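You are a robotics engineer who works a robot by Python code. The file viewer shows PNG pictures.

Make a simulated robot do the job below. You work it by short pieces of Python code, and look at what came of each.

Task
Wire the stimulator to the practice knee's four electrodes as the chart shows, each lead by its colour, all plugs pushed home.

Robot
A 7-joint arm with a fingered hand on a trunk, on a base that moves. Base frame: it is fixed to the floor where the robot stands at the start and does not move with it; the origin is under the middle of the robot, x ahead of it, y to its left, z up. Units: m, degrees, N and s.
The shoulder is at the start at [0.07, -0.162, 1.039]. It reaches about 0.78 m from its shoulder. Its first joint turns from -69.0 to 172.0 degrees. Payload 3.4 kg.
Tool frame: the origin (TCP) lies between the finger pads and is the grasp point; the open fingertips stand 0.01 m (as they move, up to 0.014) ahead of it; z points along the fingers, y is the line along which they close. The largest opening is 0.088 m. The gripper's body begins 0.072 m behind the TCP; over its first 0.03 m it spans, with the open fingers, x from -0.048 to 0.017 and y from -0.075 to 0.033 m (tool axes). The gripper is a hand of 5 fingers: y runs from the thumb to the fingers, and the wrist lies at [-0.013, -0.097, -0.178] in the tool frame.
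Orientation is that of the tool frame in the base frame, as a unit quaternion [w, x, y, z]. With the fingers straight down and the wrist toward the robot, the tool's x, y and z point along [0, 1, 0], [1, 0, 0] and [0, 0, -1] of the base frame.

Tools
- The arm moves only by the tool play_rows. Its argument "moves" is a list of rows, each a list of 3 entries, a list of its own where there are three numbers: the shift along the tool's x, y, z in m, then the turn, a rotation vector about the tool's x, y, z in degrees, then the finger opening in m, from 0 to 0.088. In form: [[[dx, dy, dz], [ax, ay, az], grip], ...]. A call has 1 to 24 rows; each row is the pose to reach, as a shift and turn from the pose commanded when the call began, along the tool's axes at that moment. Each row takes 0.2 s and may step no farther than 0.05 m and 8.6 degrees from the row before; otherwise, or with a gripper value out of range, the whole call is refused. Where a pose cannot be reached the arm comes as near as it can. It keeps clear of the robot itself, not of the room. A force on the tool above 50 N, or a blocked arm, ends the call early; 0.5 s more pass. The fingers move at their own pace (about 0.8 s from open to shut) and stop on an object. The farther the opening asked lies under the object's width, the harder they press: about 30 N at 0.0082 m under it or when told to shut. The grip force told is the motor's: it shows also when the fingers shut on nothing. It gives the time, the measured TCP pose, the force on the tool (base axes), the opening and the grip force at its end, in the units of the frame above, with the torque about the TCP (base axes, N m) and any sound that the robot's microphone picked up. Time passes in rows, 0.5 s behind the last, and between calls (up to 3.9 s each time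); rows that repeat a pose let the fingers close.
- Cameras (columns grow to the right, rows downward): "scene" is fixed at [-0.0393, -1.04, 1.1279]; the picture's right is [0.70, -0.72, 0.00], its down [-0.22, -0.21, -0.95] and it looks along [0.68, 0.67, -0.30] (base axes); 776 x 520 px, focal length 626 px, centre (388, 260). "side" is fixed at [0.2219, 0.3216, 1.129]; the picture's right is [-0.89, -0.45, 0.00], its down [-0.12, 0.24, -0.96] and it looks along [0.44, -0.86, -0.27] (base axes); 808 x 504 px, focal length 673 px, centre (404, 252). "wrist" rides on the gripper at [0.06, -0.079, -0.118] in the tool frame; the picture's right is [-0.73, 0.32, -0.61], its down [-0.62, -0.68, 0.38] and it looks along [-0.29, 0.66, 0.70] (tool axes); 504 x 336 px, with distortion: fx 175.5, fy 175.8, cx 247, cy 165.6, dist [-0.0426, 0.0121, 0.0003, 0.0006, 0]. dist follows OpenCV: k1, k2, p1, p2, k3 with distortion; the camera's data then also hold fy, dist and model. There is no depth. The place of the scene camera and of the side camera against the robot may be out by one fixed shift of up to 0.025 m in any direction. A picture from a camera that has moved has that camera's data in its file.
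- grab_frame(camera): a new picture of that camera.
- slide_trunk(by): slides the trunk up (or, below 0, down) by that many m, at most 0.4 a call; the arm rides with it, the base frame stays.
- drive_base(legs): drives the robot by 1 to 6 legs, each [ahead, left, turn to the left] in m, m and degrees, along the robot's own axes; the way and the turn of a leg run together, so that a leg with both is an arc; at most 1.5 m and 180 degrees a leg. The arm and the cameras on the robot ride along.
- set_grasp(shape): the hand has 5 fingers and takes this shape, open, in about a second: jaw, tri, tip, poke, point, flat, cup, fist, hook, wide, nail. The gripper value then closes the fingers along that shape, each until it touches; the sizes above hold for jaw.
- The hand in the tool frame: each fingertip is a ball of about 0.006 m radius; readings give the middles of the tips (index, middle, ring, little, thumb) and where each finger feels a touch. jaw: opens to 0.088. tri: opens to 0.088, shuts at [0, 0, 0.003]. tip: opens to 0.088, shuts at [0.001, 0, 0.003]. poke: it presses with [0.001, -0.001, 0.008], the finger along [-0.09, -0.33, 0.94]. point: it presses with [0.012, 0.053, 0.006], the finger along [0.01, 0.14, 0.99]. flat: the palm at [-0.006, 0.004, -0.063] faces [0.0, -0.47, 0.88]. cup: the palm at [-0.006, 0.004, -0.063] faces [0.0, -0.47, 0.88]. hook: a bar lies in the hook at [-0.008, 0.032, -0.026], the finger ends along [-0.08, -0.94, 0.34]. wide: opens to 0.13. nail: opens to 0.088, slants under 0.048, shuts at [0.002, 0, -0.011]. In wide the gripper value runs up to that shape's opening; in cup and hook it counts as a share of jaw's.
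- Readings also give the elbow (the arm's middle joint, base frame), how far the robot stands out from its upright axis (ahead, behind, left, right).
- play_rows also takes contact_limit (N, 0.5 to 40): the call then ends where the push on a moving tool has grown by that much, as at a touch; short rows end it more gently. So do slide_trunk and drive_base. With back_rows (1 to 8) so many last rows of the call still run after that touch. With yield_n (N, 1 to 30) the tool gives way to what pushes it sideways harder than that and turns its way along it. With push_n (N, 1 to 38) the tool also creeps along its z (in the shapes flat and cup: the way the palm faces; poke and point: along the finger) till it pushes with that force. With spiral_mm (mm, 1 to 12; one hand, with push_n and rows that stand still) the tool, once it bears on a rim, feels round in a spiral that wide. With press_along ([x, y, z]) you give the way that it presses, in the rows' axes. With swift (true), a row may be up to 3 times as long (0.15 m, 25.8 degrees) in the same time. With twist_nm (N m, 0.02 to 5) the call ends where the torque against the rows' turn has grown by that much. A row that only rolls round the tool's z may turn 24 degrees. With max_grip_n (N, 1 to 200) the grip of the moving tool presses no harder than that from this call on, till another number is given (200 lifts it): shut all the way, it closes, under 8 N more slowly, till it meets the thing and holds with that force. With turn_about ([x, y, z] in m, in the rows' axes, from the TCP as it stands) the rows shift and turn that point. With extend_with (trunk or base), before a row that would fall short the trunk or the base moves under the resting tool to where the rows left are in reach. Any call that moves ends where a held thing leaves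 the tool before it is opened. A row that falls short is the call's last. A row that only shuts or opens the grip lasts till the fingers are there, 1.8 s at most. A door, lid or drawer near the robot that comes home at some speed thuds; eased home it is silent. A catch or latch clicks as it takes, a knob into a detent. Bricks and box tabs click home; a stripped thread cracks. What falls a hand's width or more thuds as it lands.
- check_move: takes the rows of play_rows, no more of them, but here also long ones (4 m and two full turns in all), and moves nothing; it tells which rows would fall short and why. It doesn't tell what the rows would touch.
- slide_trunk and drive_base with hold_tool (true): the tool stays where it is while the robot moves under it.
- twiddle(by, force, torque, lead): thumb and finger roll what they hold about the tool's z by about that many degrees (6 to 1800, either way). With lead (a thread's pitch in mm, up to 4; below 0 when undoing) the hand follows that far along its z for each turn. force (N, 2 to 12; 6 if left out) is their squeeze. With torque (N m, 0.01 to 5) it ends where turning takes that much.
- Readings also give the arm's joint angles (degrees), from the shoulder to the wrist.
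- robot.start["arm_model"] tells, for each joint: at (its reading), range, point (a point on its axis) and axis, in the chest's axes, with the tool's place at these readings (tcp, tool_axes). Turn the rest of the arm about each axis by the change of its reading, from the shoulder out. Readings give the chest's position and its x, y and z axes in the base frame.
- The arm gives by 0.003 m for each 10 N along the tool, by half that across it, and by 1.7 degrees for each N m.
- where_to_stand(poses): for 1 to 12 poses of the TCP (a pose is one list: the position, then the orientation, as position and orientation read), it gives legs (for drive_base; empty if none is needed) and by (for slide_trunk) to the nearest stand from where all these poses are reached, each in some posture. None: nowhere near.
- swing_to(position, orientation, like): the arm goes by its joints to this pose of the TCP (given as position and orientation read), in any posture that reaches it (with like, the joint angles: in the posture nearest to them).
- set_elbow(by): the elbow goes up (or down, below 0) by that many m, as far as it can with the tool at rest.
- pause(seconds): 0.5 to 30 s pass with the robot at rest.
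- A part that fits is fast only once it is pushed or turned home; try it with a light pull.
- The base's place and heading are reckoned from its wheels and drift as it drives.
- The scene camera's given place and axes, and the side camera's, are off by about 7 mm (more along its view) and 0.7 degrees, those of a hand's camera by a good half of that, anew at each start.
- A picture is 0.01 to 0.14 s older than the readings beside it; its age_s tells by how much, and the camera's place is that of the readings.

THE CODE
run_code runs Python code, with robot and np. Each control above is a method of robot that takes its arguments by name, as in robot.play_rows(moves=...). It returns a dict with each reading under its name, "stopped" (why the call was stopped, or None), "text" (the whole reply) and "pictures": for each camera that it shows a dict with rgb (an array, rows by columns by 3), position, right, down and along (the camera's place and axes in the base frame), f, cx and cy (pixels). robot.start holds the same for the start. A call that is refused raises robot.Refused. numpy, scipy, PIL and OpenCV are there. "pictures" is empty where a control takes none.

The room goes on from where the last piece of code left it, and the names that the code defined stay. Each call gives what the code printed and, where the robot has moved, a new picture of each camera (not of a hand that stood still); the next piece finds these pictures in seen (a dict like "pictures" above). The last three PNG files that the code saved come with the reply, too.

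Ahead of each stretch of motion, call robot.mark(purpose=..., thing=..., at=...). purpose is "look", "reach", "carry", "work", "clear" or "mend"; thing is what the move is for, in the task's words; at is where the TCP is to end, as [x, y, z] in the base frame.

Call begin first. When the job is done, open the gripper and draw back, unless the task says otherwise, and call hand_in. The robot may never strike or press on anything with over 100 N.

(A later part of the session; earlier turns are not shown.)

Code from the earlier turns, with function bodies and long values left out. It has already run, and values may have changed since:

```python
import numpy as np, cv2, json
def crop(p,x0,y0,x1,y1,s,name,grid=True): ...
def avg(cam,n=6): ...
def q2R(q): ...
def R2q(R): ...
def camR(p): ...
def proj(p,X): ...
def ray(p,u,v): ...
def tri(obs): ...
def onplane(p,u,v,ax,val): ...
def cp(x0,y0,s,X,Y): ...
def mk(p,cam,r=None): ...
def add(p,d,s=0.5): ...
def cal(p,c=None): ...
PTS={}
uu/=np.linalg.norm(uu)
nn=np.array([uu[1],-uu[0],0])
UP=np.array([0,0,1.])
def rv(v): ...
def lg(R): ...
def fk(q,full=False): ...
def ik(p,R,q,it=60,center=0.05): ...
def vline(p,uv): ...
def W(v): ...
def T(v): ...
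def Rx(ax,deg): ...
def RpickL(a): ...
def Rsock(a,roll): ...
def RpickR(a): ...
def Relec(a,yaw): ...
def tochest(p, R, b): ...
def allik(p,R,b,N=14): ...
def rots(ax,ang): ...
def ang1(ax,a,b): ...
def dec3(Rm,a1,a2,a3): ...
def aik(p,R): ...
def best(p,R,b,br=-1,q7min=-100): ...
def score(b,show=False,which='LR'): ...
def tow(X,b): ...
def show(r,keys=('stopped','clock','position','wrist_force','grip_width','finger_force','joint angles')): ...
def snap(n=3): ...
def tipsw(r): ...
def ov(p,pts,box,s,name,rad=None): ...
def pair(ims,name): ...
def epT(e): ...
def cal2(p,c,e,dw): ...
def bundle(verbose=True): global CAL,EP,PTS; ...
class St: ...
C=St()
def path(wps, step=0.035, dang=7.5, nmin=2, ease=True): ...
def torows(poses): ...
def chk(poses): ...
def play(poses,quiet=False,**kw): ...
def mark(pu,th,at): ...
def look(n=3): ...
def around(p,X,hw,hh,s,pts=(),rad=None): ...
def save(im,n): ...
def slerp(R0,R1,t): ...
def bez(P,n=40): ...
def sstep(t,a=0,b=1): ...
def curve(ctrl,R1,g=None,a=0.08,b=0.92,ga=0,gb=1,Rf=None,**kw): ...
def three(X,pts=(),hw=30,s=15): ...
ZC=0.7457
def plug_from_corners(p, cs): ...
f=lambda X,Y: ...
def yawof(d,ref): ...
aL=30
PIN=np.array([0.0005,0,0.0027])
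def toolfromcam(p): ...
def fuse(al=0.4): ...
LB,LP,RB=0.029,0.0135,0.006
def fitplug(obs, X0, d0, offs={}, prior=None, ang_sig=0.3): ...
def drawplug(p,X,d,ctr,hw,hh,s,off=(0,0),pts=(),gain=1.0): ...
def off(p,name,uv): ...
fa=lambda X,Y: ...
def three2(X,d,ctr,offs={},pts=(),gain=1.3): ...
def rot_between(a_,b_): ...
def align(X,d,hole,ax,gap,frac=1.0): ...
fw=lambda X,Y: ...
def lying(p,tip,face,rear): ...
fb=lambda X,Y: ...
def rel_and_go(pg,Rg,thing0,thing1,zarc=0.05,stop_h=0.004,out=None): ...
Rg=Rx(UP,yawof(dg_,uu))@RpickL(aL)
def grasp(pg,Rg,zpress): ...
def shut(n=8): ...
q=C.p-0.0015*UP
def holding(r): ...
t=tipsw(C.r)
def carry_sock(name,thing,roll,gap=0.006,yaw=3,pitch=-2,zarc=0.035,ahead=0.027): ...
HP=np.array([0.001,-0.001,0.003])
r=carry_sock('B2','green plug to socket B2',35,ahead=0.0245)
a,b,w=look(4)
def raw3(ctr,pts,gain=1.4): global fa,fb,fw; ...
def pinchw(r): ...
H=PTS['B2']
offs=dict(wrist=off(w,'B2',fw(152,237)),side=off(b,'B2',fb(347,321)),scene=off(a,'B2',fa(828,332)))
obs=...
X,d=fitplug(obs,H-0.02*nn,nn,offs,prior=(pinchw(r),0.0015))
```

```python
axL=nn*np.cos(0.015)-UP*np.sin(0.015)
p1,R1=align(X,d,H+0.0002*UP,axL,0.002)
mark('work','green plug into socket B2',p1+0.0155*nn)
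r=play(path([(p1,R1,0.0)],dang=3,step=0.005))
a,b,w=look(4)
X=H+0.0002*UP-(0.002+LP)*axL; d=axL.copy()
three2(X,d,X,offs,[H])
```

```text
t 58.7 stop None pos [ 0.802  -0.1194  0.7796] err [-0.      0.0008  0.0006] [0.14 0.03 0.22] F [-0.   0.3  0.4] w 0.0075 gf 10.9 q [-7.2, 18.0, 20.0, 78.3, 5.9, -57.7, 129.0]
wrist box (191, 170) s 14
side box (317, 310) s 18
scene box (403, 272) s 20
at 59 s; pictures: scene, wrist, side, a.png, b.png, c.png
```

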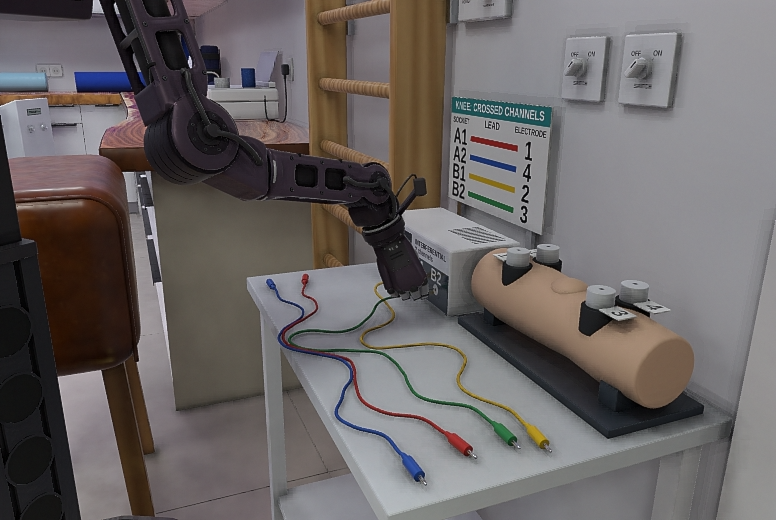

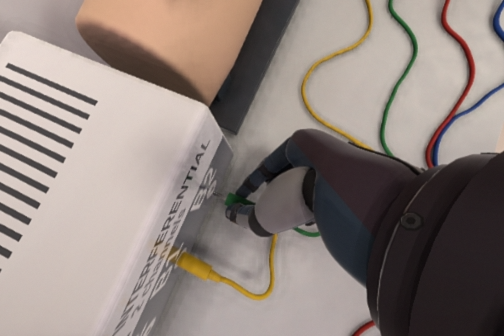

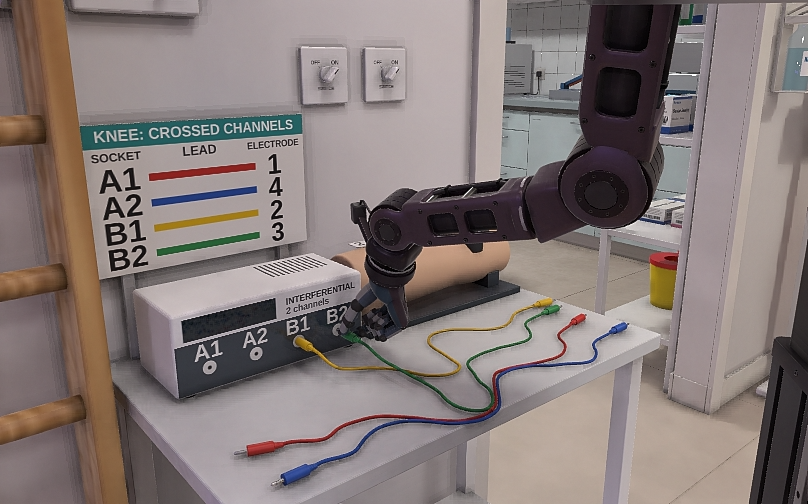

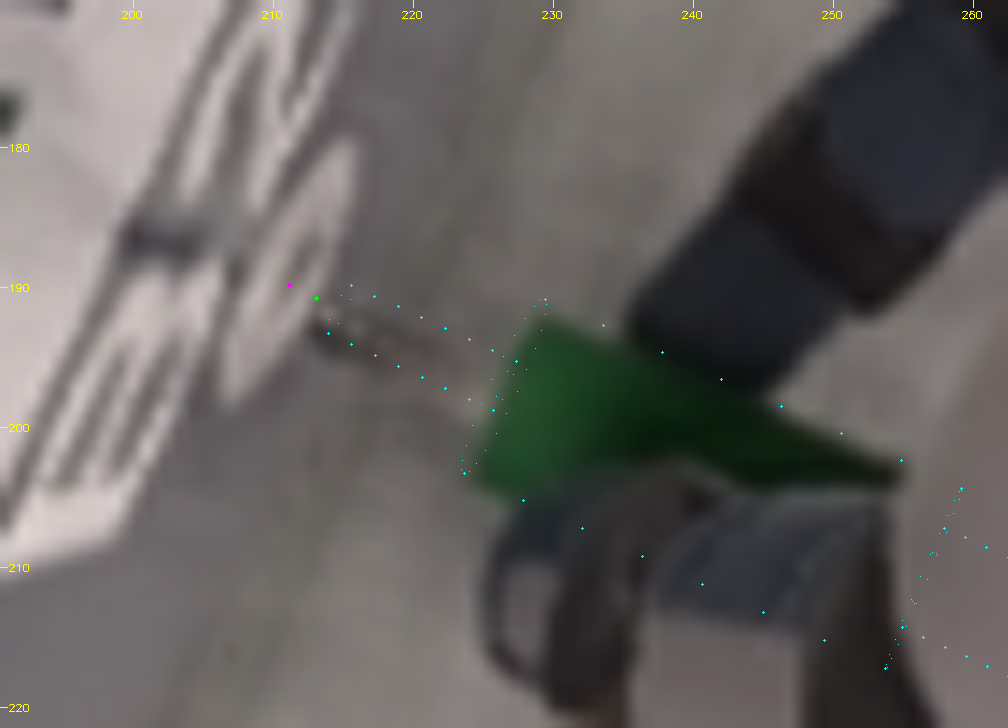

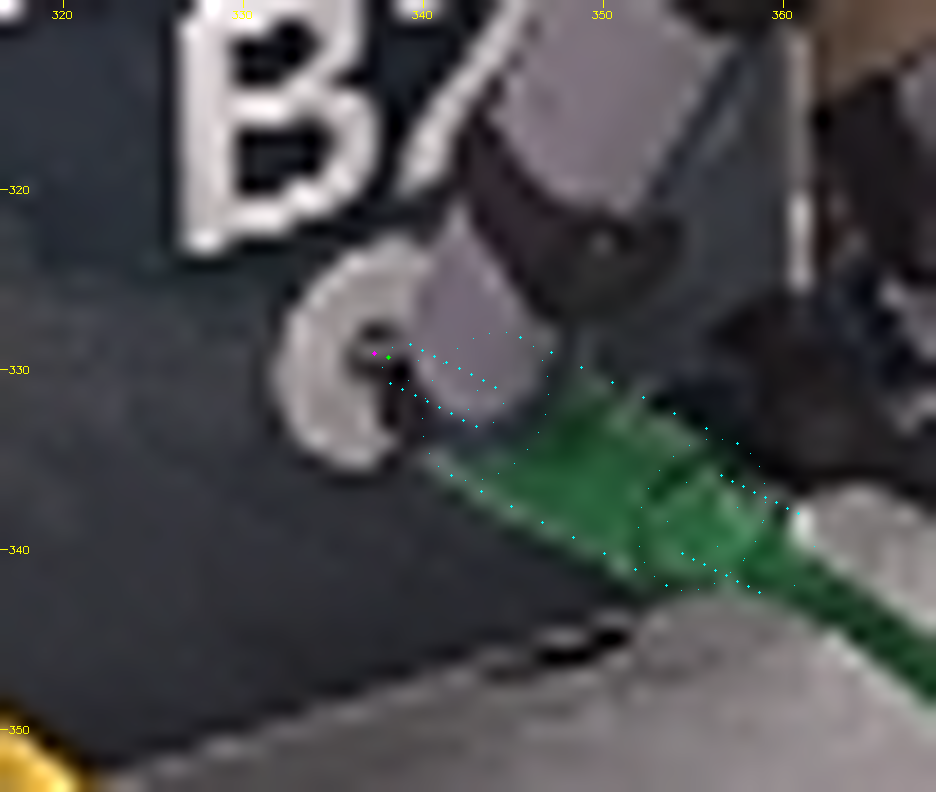

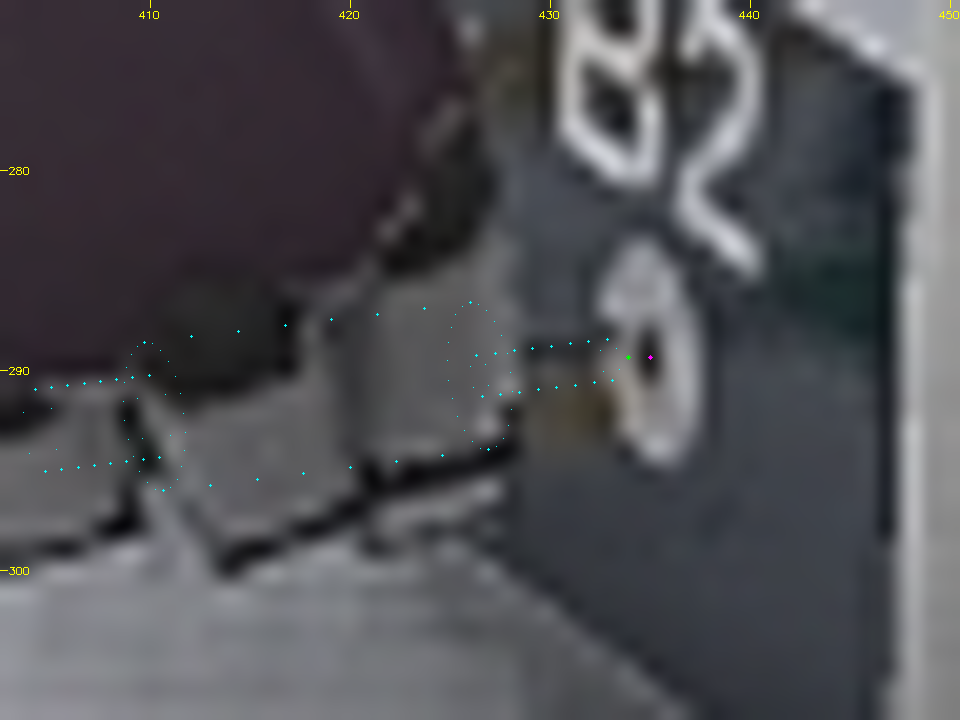

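```python
def push(ax,corr,gap,limit=15,extra=0.012):
    p0=C.p+corr; R0=C.R.copy()
    ss=[0.0004]+list(np.arange(gap+0.001,gap+LP+extra,0.0022))
    r=play([(p0+s*ax,R0,0.0) for s in ss],contact_limit=limit)
    print('heard',r.get('heard'),'travel',(np.array(r['position'])-p0)@ax,'expected',gap+LP,r['fingertips'][0],r['fingertips'][4],r.get('touch')); return r
r=push(nn,-0.0009*uu,0.002)
a,b,w=look(4)
three2(H,nn,H-0.01*nn,offs,[H])
```

```text
t 62.1 stop stopped in row 13: the force on the tool changed by as much as was asked; the commanded pose now lies on the row's line, as far along as the tool got pos [ 0.8195 -0.1213  0.7796] err [-0.0097 -0.0001  0.0006] [0.04 0.15 0.11] F [-6.4  1.7  0.6] w 0.0059 gf 23.8 q [-4.2, 20.3, 18.9, 73.6, 7.4, -56.6, 128.5]
heard snap travel 0.01748289109025962 expected 0.0155 [0.0006, 0.008, 0.0023] [0.0, -0.0091, 0.0023] [[0.0016, 0.006, 0.0029], None, None, None, [0.0009, -0.006, 0.0017]]
wrist box (203, 177) s 14
side box (315, 309) s 18
scene box (406, 272) s 20
at 62 s; pictures: scene, wrist, side, a.png, b.png, c.png
```

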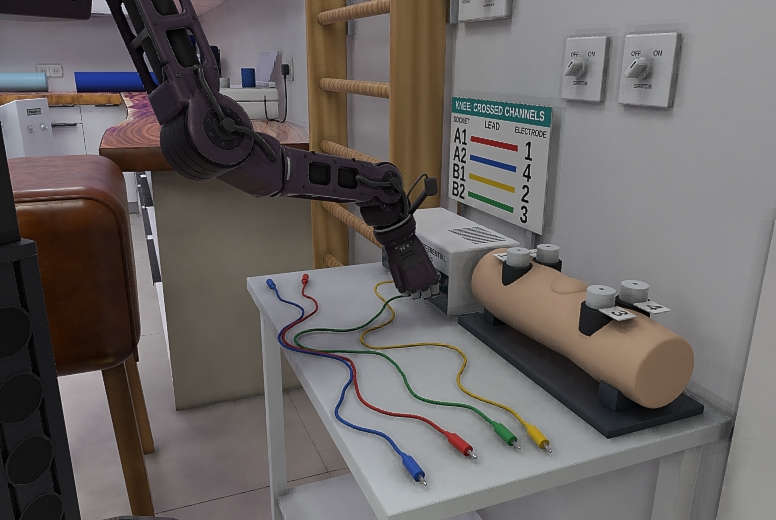

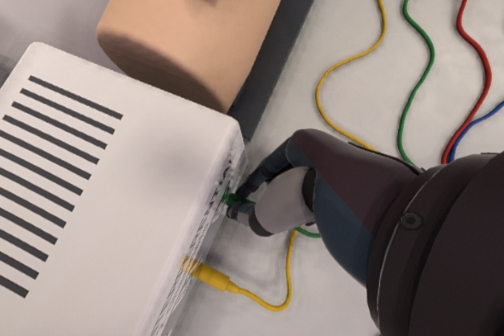

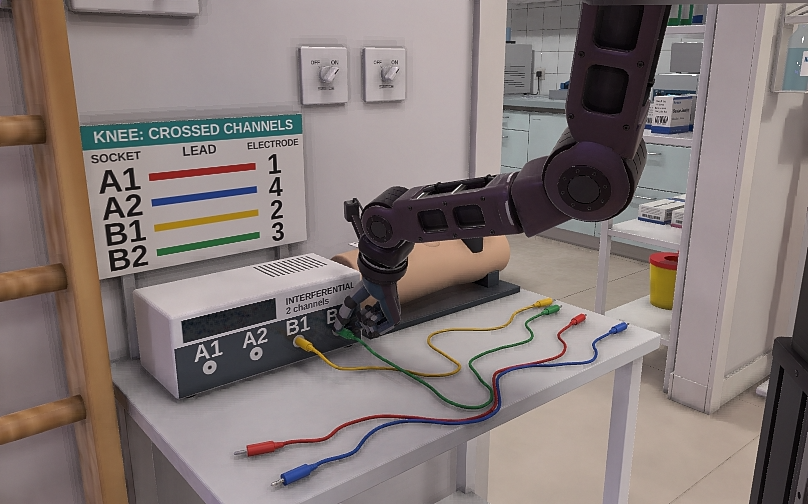

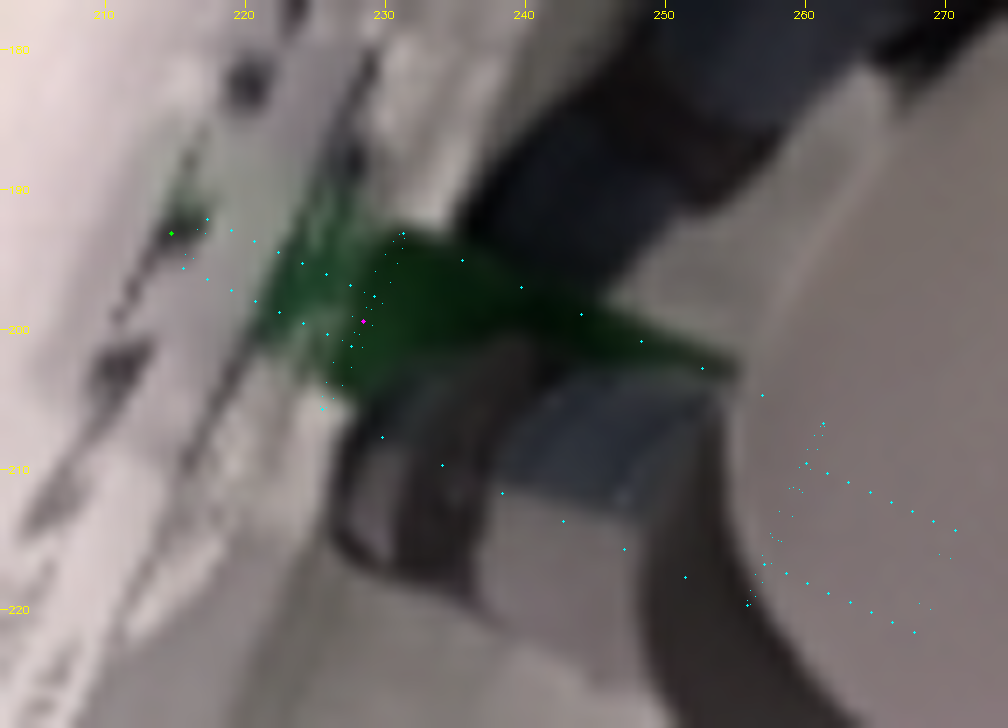

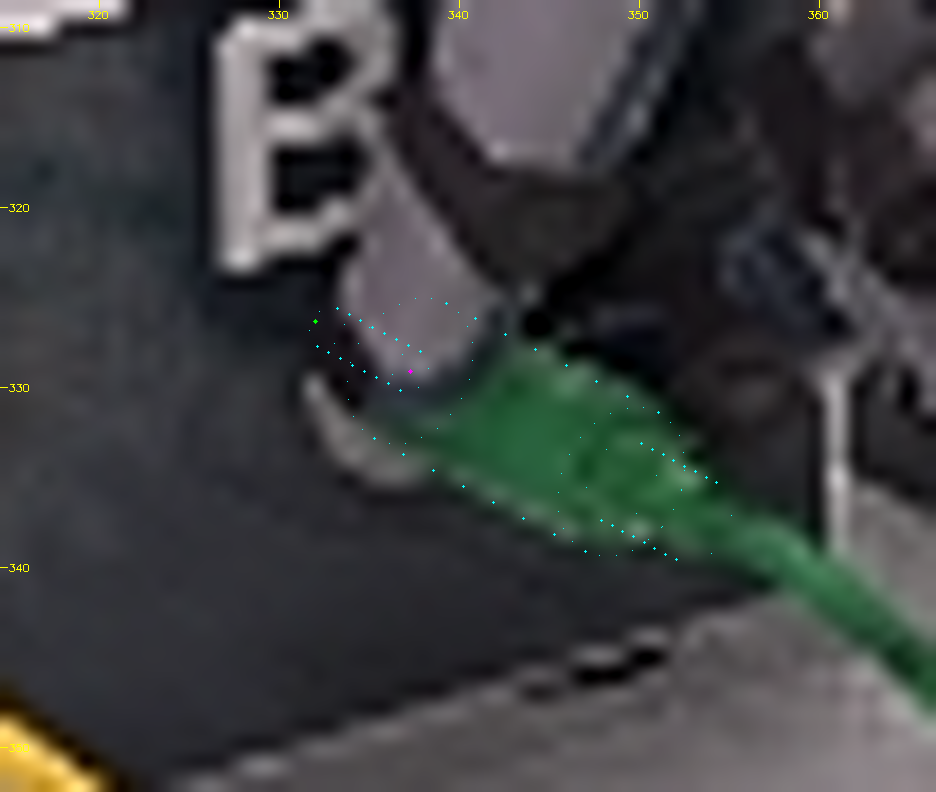

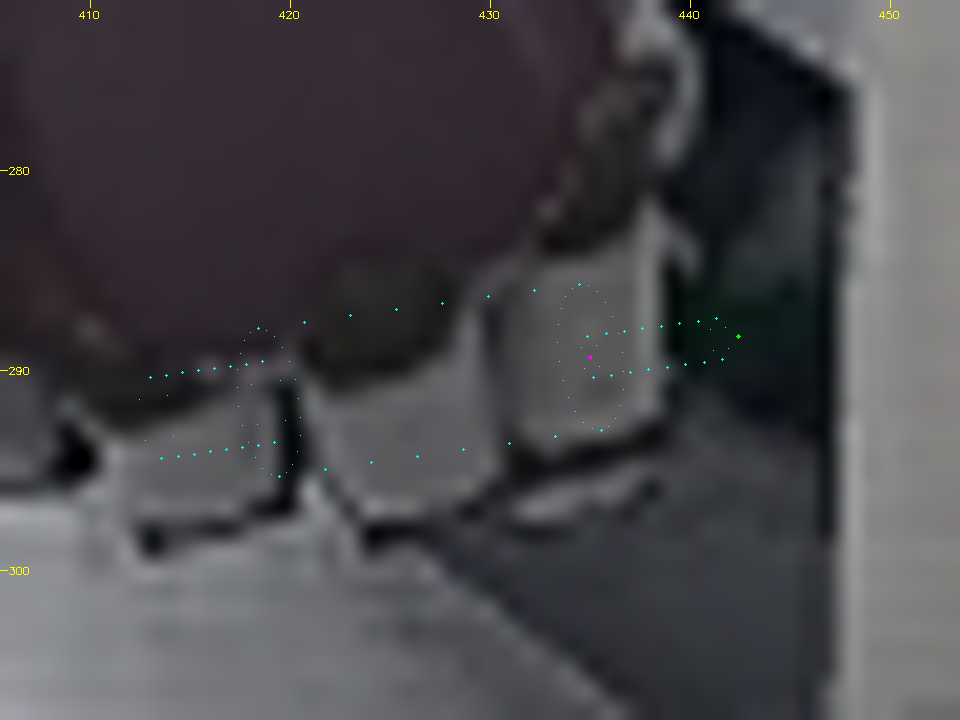

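```python
def tug(ax,dist=0.006):
    p0=C.p.copy(); R0=C.R.copy()
    r=play([(p0-s*ax,R0,0.0) for s in(dist*0.5,dist,dist,dist)]); print('pull',np.array(r['wrist_force'])@ax,'moved',(np.array(r['position'])-p0)@ax,r.get('heard')); return r
r=tug(nn)
a,b,w=look(4)
save(drawplug(b,H,nn,H-0.02*nn,20,16,20,offs['side'],gain=1.2),'a.png')
crop(b,225,430,325,495,12,'b.png')
crop(a,255,265,325,305,14,'c.png')
```

```text
t 63.1 stop None pos [ 0.8174 -0.1194  0.7796] err [0.0039 0.0018 0.    ] [ 0.12 -0.23  0.08] F [ 2.1  0.8 -2.5] w 0.0059 gf 23.6 q [-4.9, 19.8, 19.0, 74.9, 6.9, -56.9, 128.8]
pull 2.149321350213892 moved -0.002096886790929039 None
side box (325, 317) s 20
at 63 s; pictures: scene, wrist, side, a.png, b.png, c.png
```

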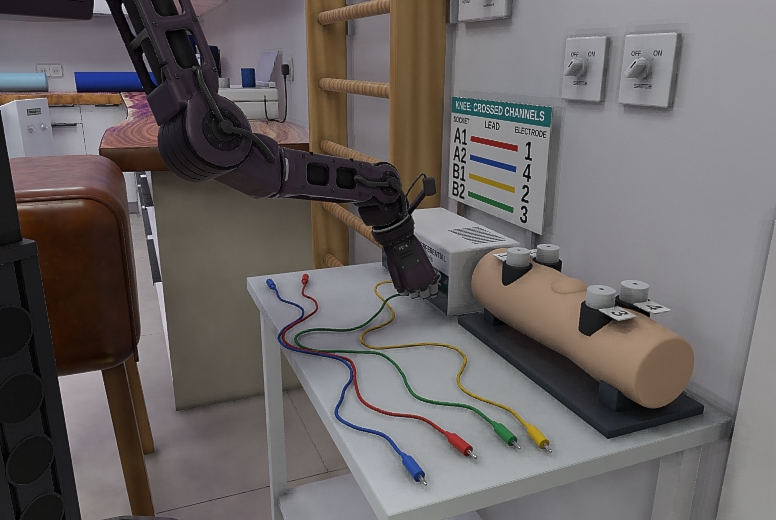

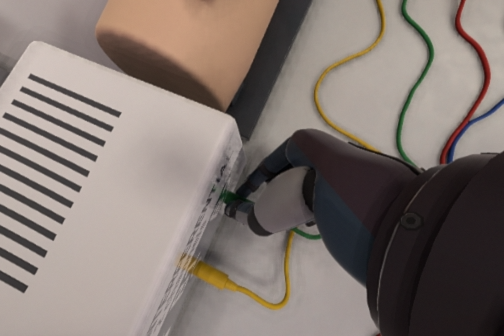

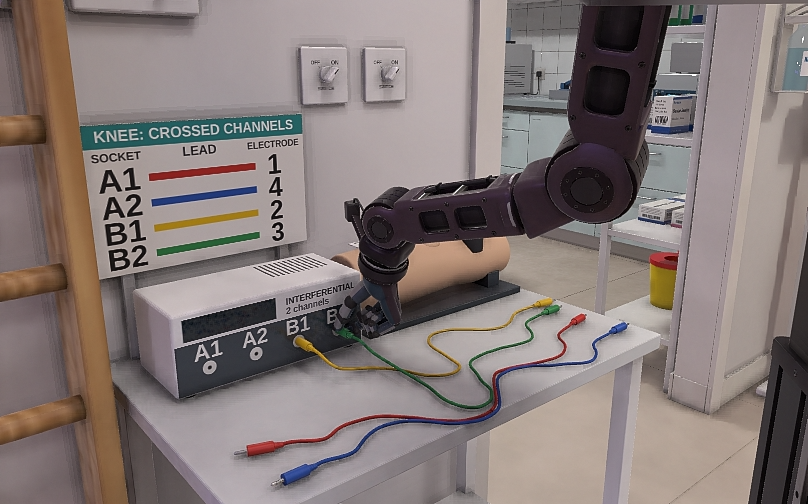

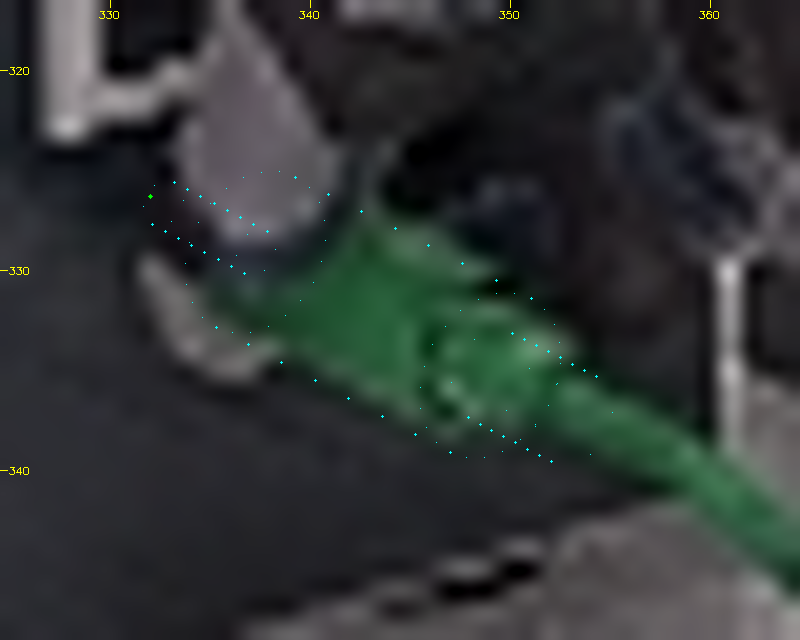

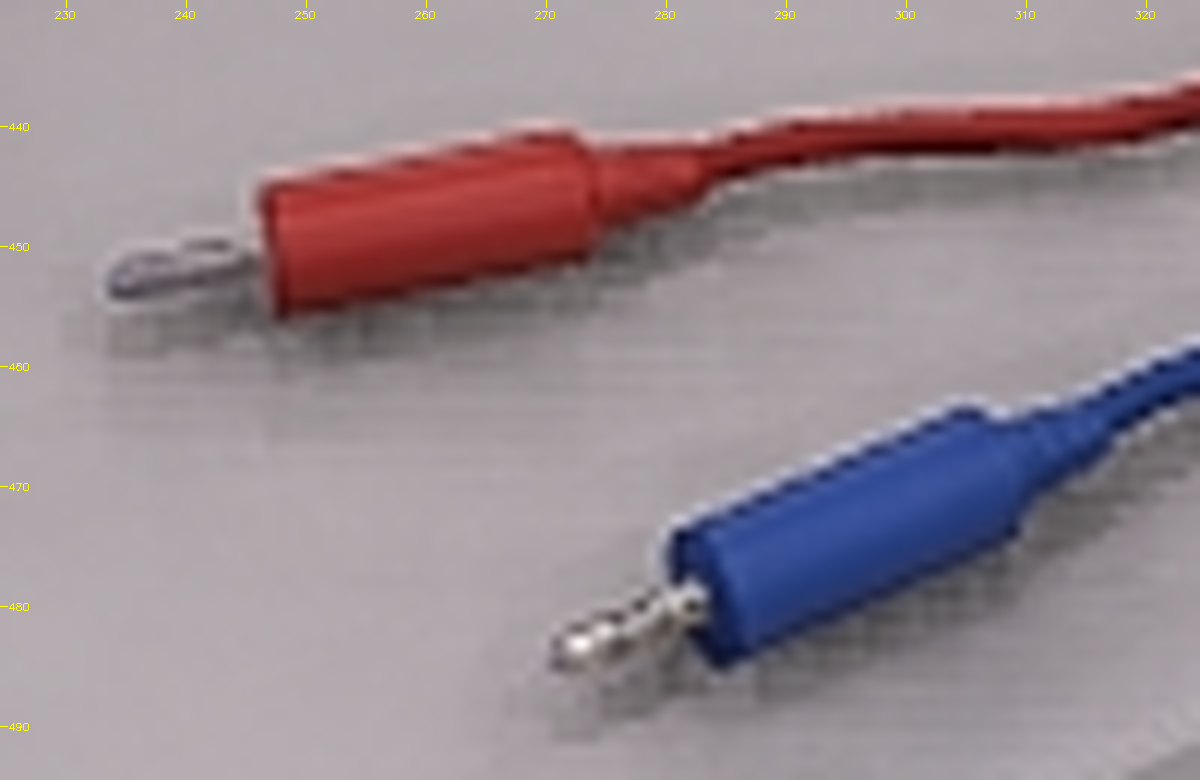

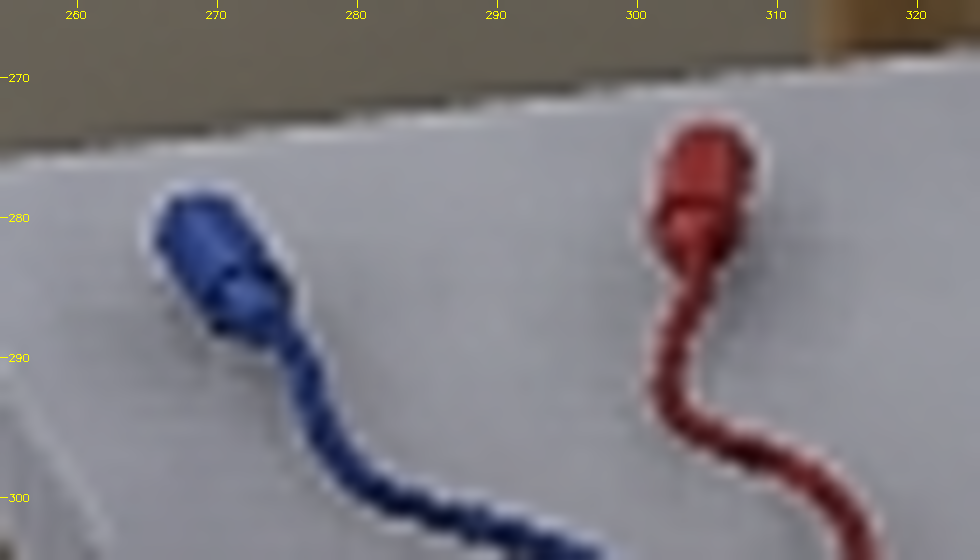

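```python
f=lambda X,Y:cp(225,430,12,X,Y)
cr_,dr_=lying(b,f(106,283),f(270,252),f(584,194))
cb_,db_=lying(b,f(550,658),f(700,597),f(997,468))
print(T(onplane(cal(a),*cp(255,265,14,701,196),2,ZC)))
Rg=Rx(UP,yawof(dr_,uu))@RpickL(aL); pg=cr_+0.0005*dr_-Rg@PIN; pg[2]=0.7505
C.p=C.p+0.002*nn+0.001*uu
r=rel_and_go(pg,Rg,'green plug in B2','red lead, stimulator-end plug',stop_h=0.007); fuse(0.7); print(r['fingertips'])
a,b,w=look(); t=tipsw(C.r)
save(drawplug(w,cr_+LB/2*dr_,dr_,cr_,40,32,12,pts=t[[0,4]]),'a.png')
save(drawplug(a,PTS['B2'],nn,PTS['B2']-0.02*nn,30,22,16,offs['scene'],gain=1.2),'c.png')
```

```text
centre [0.668  0.0922 0.7457] dir [0.3376 0.9413 0.    ] len 0.027626206390804094 0.014170129215385827
centre [0.6037 0.0873 0.7457] dir [0.0102 0.9999 0.    ] len 0.02851840589429245 0.013588374326114004
[0.6684 0.0924 0.7457]
15 every row is in reach
t 68.1 stop None pos [0.6696 0.0914 0.7568] err [ 0.0021  0.0004 -0.0007] [-0.04 -0.14  0.15] F [-0.6 -0.5  0.3] w 0.0315 gf 0.1 q [-8.7, 12.5, -20.1, 81.4, -39.5, -44.6, 118.5]
[[0.0, 0.0219, 0.0038], [-0.0067, -0.0034, -0.0405], [-0.0208, -0.005, -0.0459], [-0.0311, -0.0072, -0.0523], [-0.0005, -0.0221, 0.0019]]
wrist box (197, 177) s 12
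scene box (394, 269) s 16
at 68 s; pictures: scene, wrist, side, a.png, c.png
```

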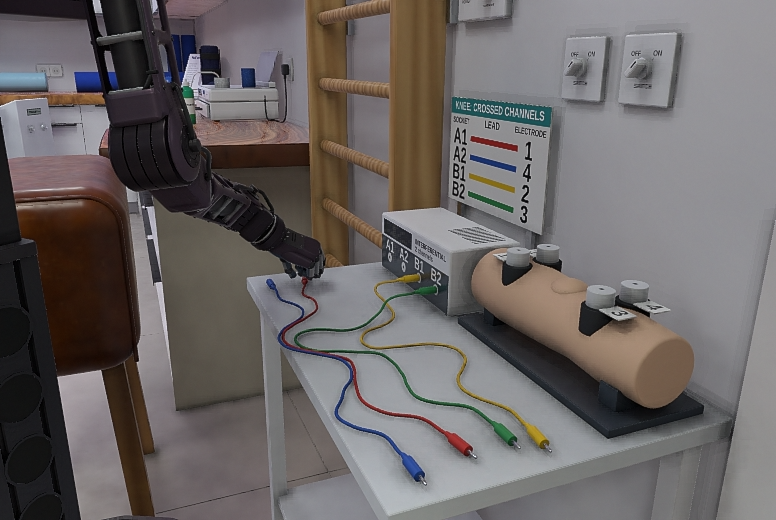

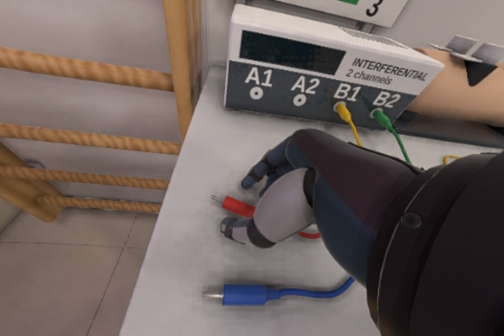

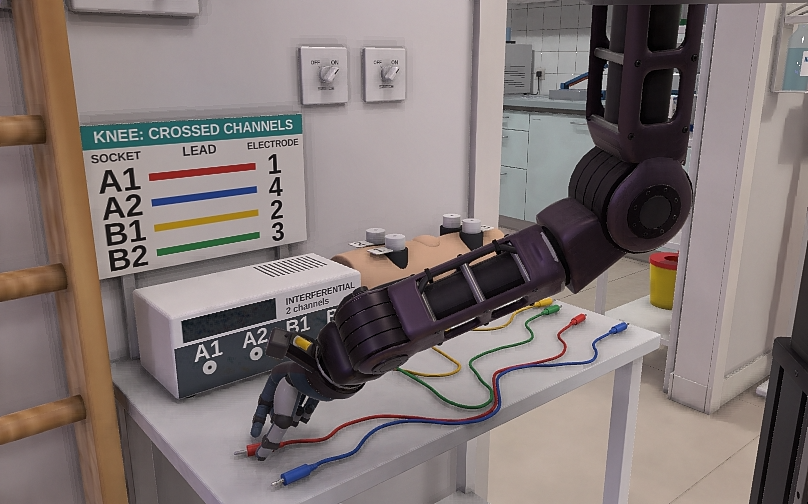

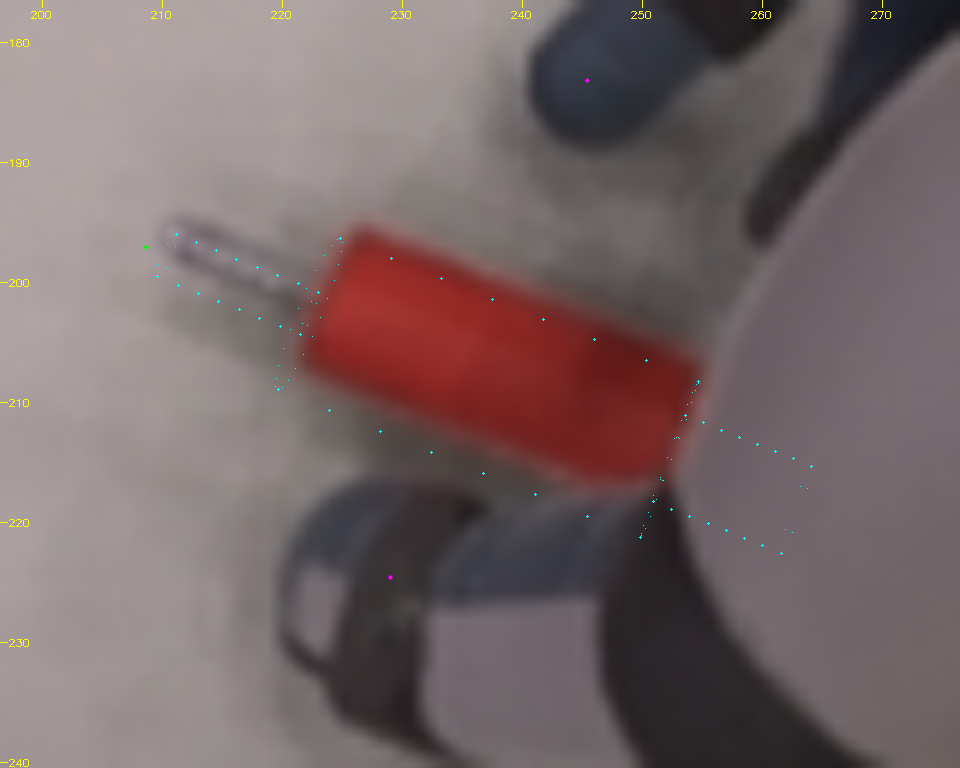

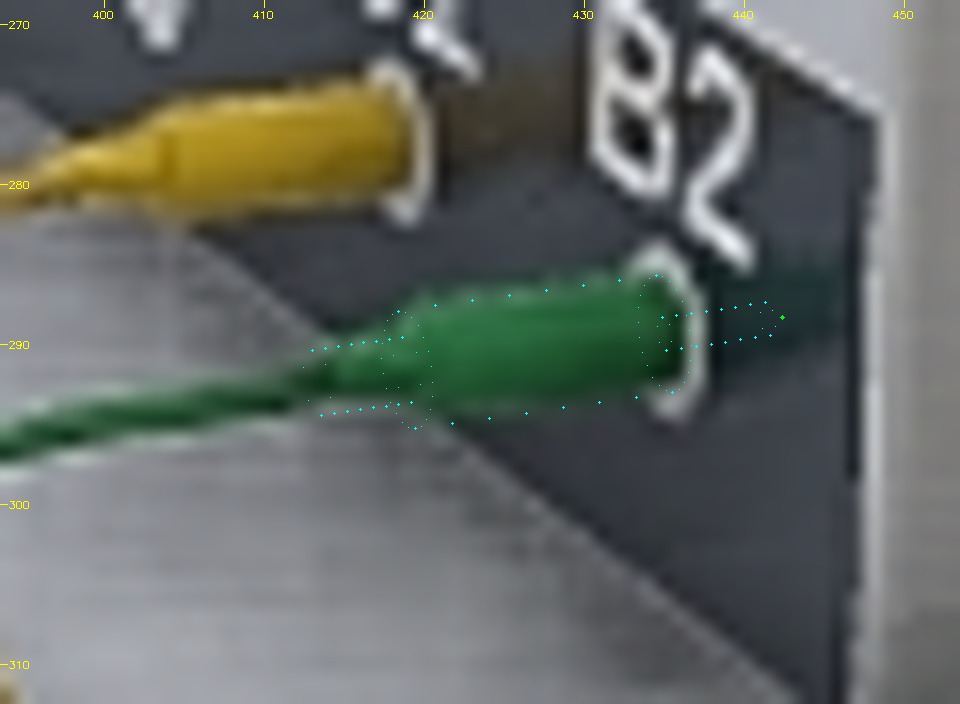

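```python
def press_shut(pg,Rg,zpress):
    q=pg.copy(); q[2]=zpress; m=q.copy(); m[2]=zpress+0.0035
    r=play([(m,Rg,0.027),(q,Rg,0.027),(q,Rg,0.027),(q,Rg,0.0)],max_grip_n=8); print(r['fingertips'][0],r['fingertips'][4],r.get('touch')); return r
pg=pg-0.0007*dr_+0.001*Rg[:,1]
r=press_shut(pg,Rg,0.7478)
if holding(r) and r['wrist_force'][2]>2:
    r=carry_sock('A1','red plug to socket A1',42,yaw=3,pitch=-1,zarc=0.015,ahead=0.0265)
a,b,w=look(4)
raw3(PTS['A1']-0.022*nn,[PTS['A1']])
```

```text
t 69.5 stop None pos [0.6693 0.0895 0.7504] err [ 0.001  -0.0005  0.0026] [ 0.05 -0.37  0.1 ] F [-0.  -1.4  6.3] w 0.0125 gf 0.1 q [-8.4, 11.9, -19.8, 79.2, -40.9, -43.0, 119.8]
[0.0003, 0.0128, 0.0033] [0.0006, -0.0138, 0.0031] [[-0.0038, 0.0144, 0.0098], None, None, None, [-0.0035, -0.0154, 0.0103]]
wrist box (224, 72) s 16
side box (193, 354) s 22
scene box (357, 243) s 24
at 70 s; pictures: scene, wrist, side, a.png, b.png, c.png
```

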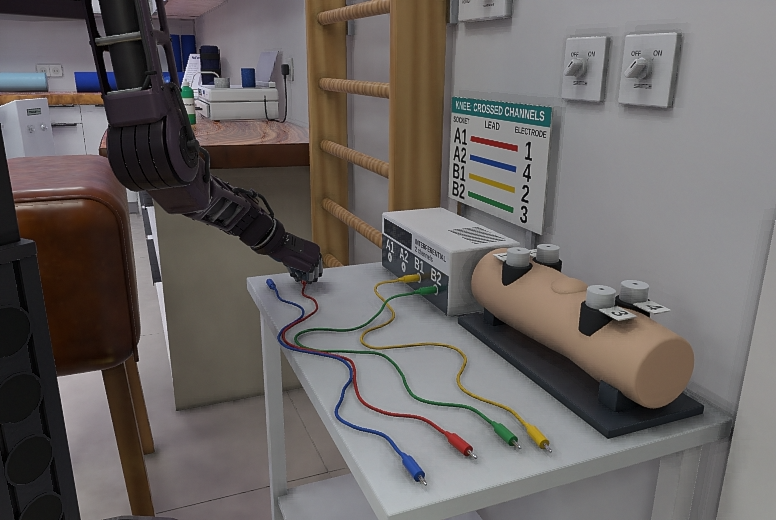

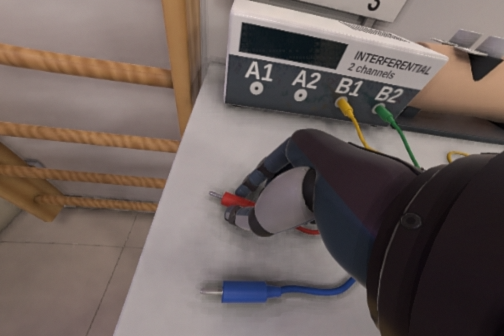

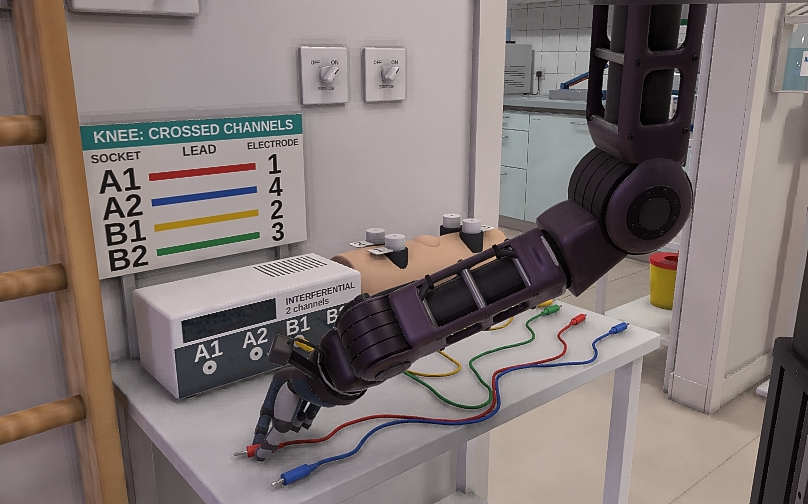

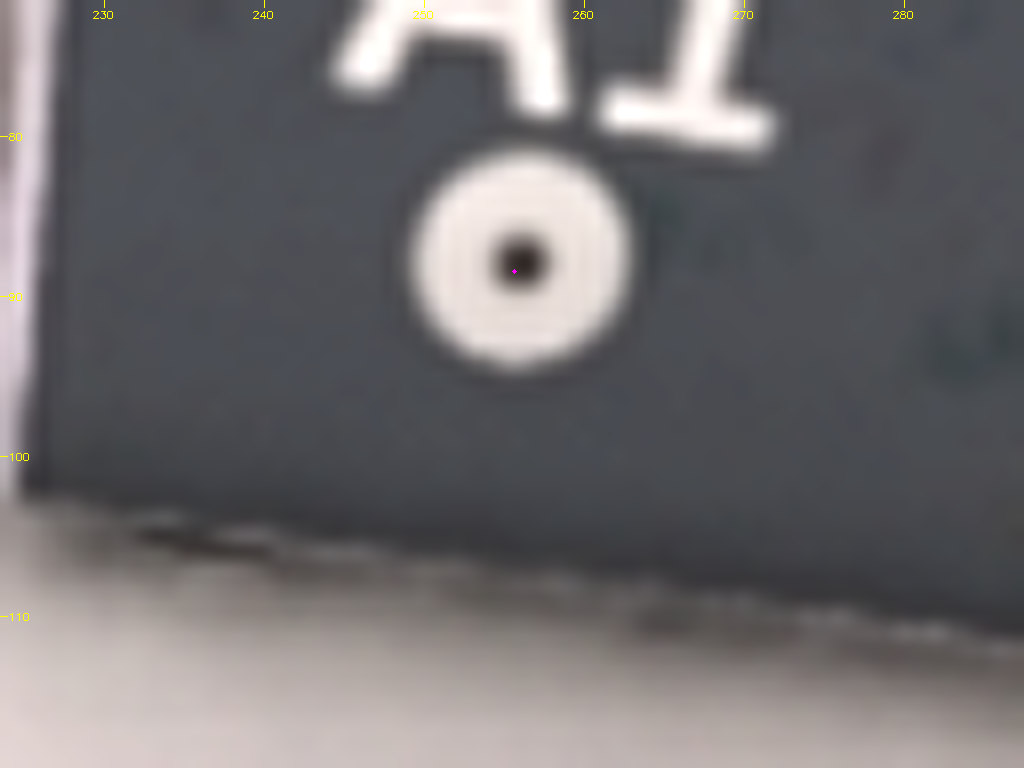

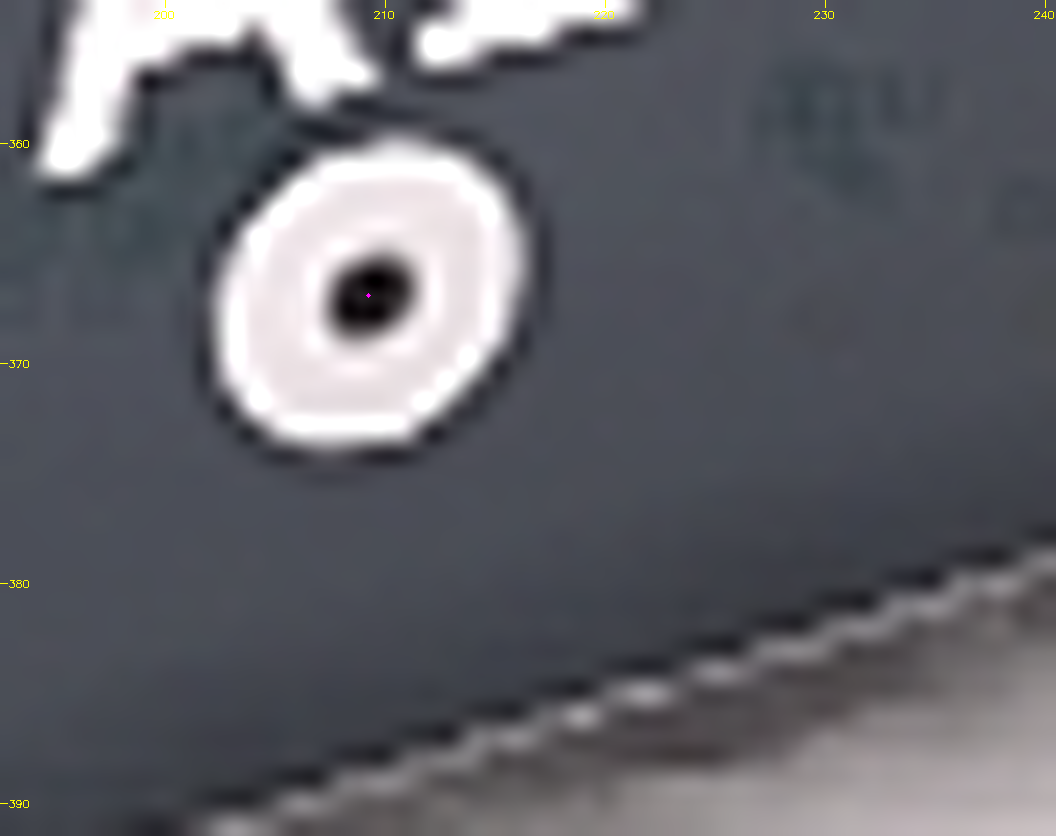

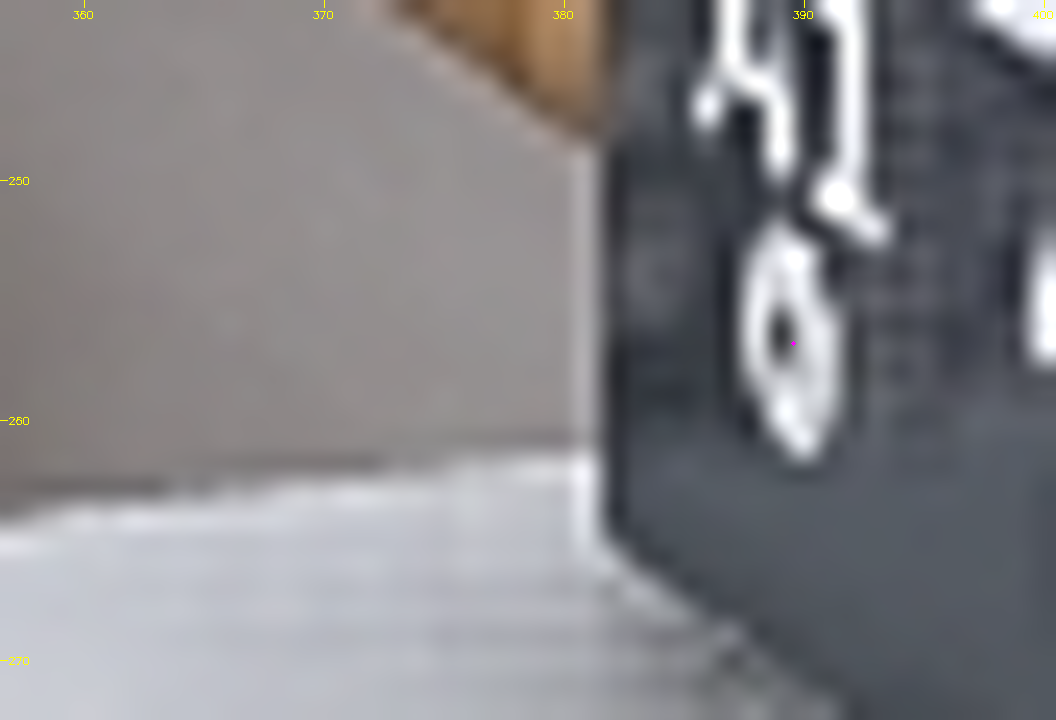

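```python
offA1=dict(side=off(b,'A1',fb(371,296)),scene=off(a,'A1',fa(791,340)))
r=carry_sock('A1','red plug to socket A1',42,yaw=3,pitch=-1,zarc=0.015,ahead=0.0275)
a,b,w=look(4)
raw3(PTS['A1']-0.022*nn,[PTS['A1']])
```

```text
t 70.7 stop None pos [0.6667 0.0893 0.7665] err [-0.0016 -0.0008 -0.0013] [-0.04  0.02  0.19] F [ 0.2 -0.2 -0.6] w 0.0073 gf 4.8 q [-9.8, 12.9, -19.7, 84.9, -37.7, -46.3, 116.1]
[0.0018, 0.0097, 0.0045] [-0.0001, -0.0106, 0.0021] [[0.0004, 0.0041, 0.0044], None, None, None, [-0.0003, -0.0065, 0.0022]]
13 every row is in reach
t 74.1 stop None pos [0.7966 0.0722 0.7779] err [0.0016 0.0001 0.0021] [-0.28 -0.12 -0.22] F [ 1.1 -0.2 -0.2] w 0.0063 gf 10.3 q [9.5, 10.8, 0.5, 68.3, -3.2, -59.4, 148.0]
[0.0022, 0.0087, 0.0038] [0.0008, -0.0104, 0.0028] [[0.0015, 0.0044, 0.0032], None, None, None, [0.001, -0.007, 0.0019]]
wrist box (196, 174) s 16
side box (193, 354) s 22
scene box (357, 243) s 24
at 74 s; pictures: scene, wrist, side, a.png, b.png, c.png
```

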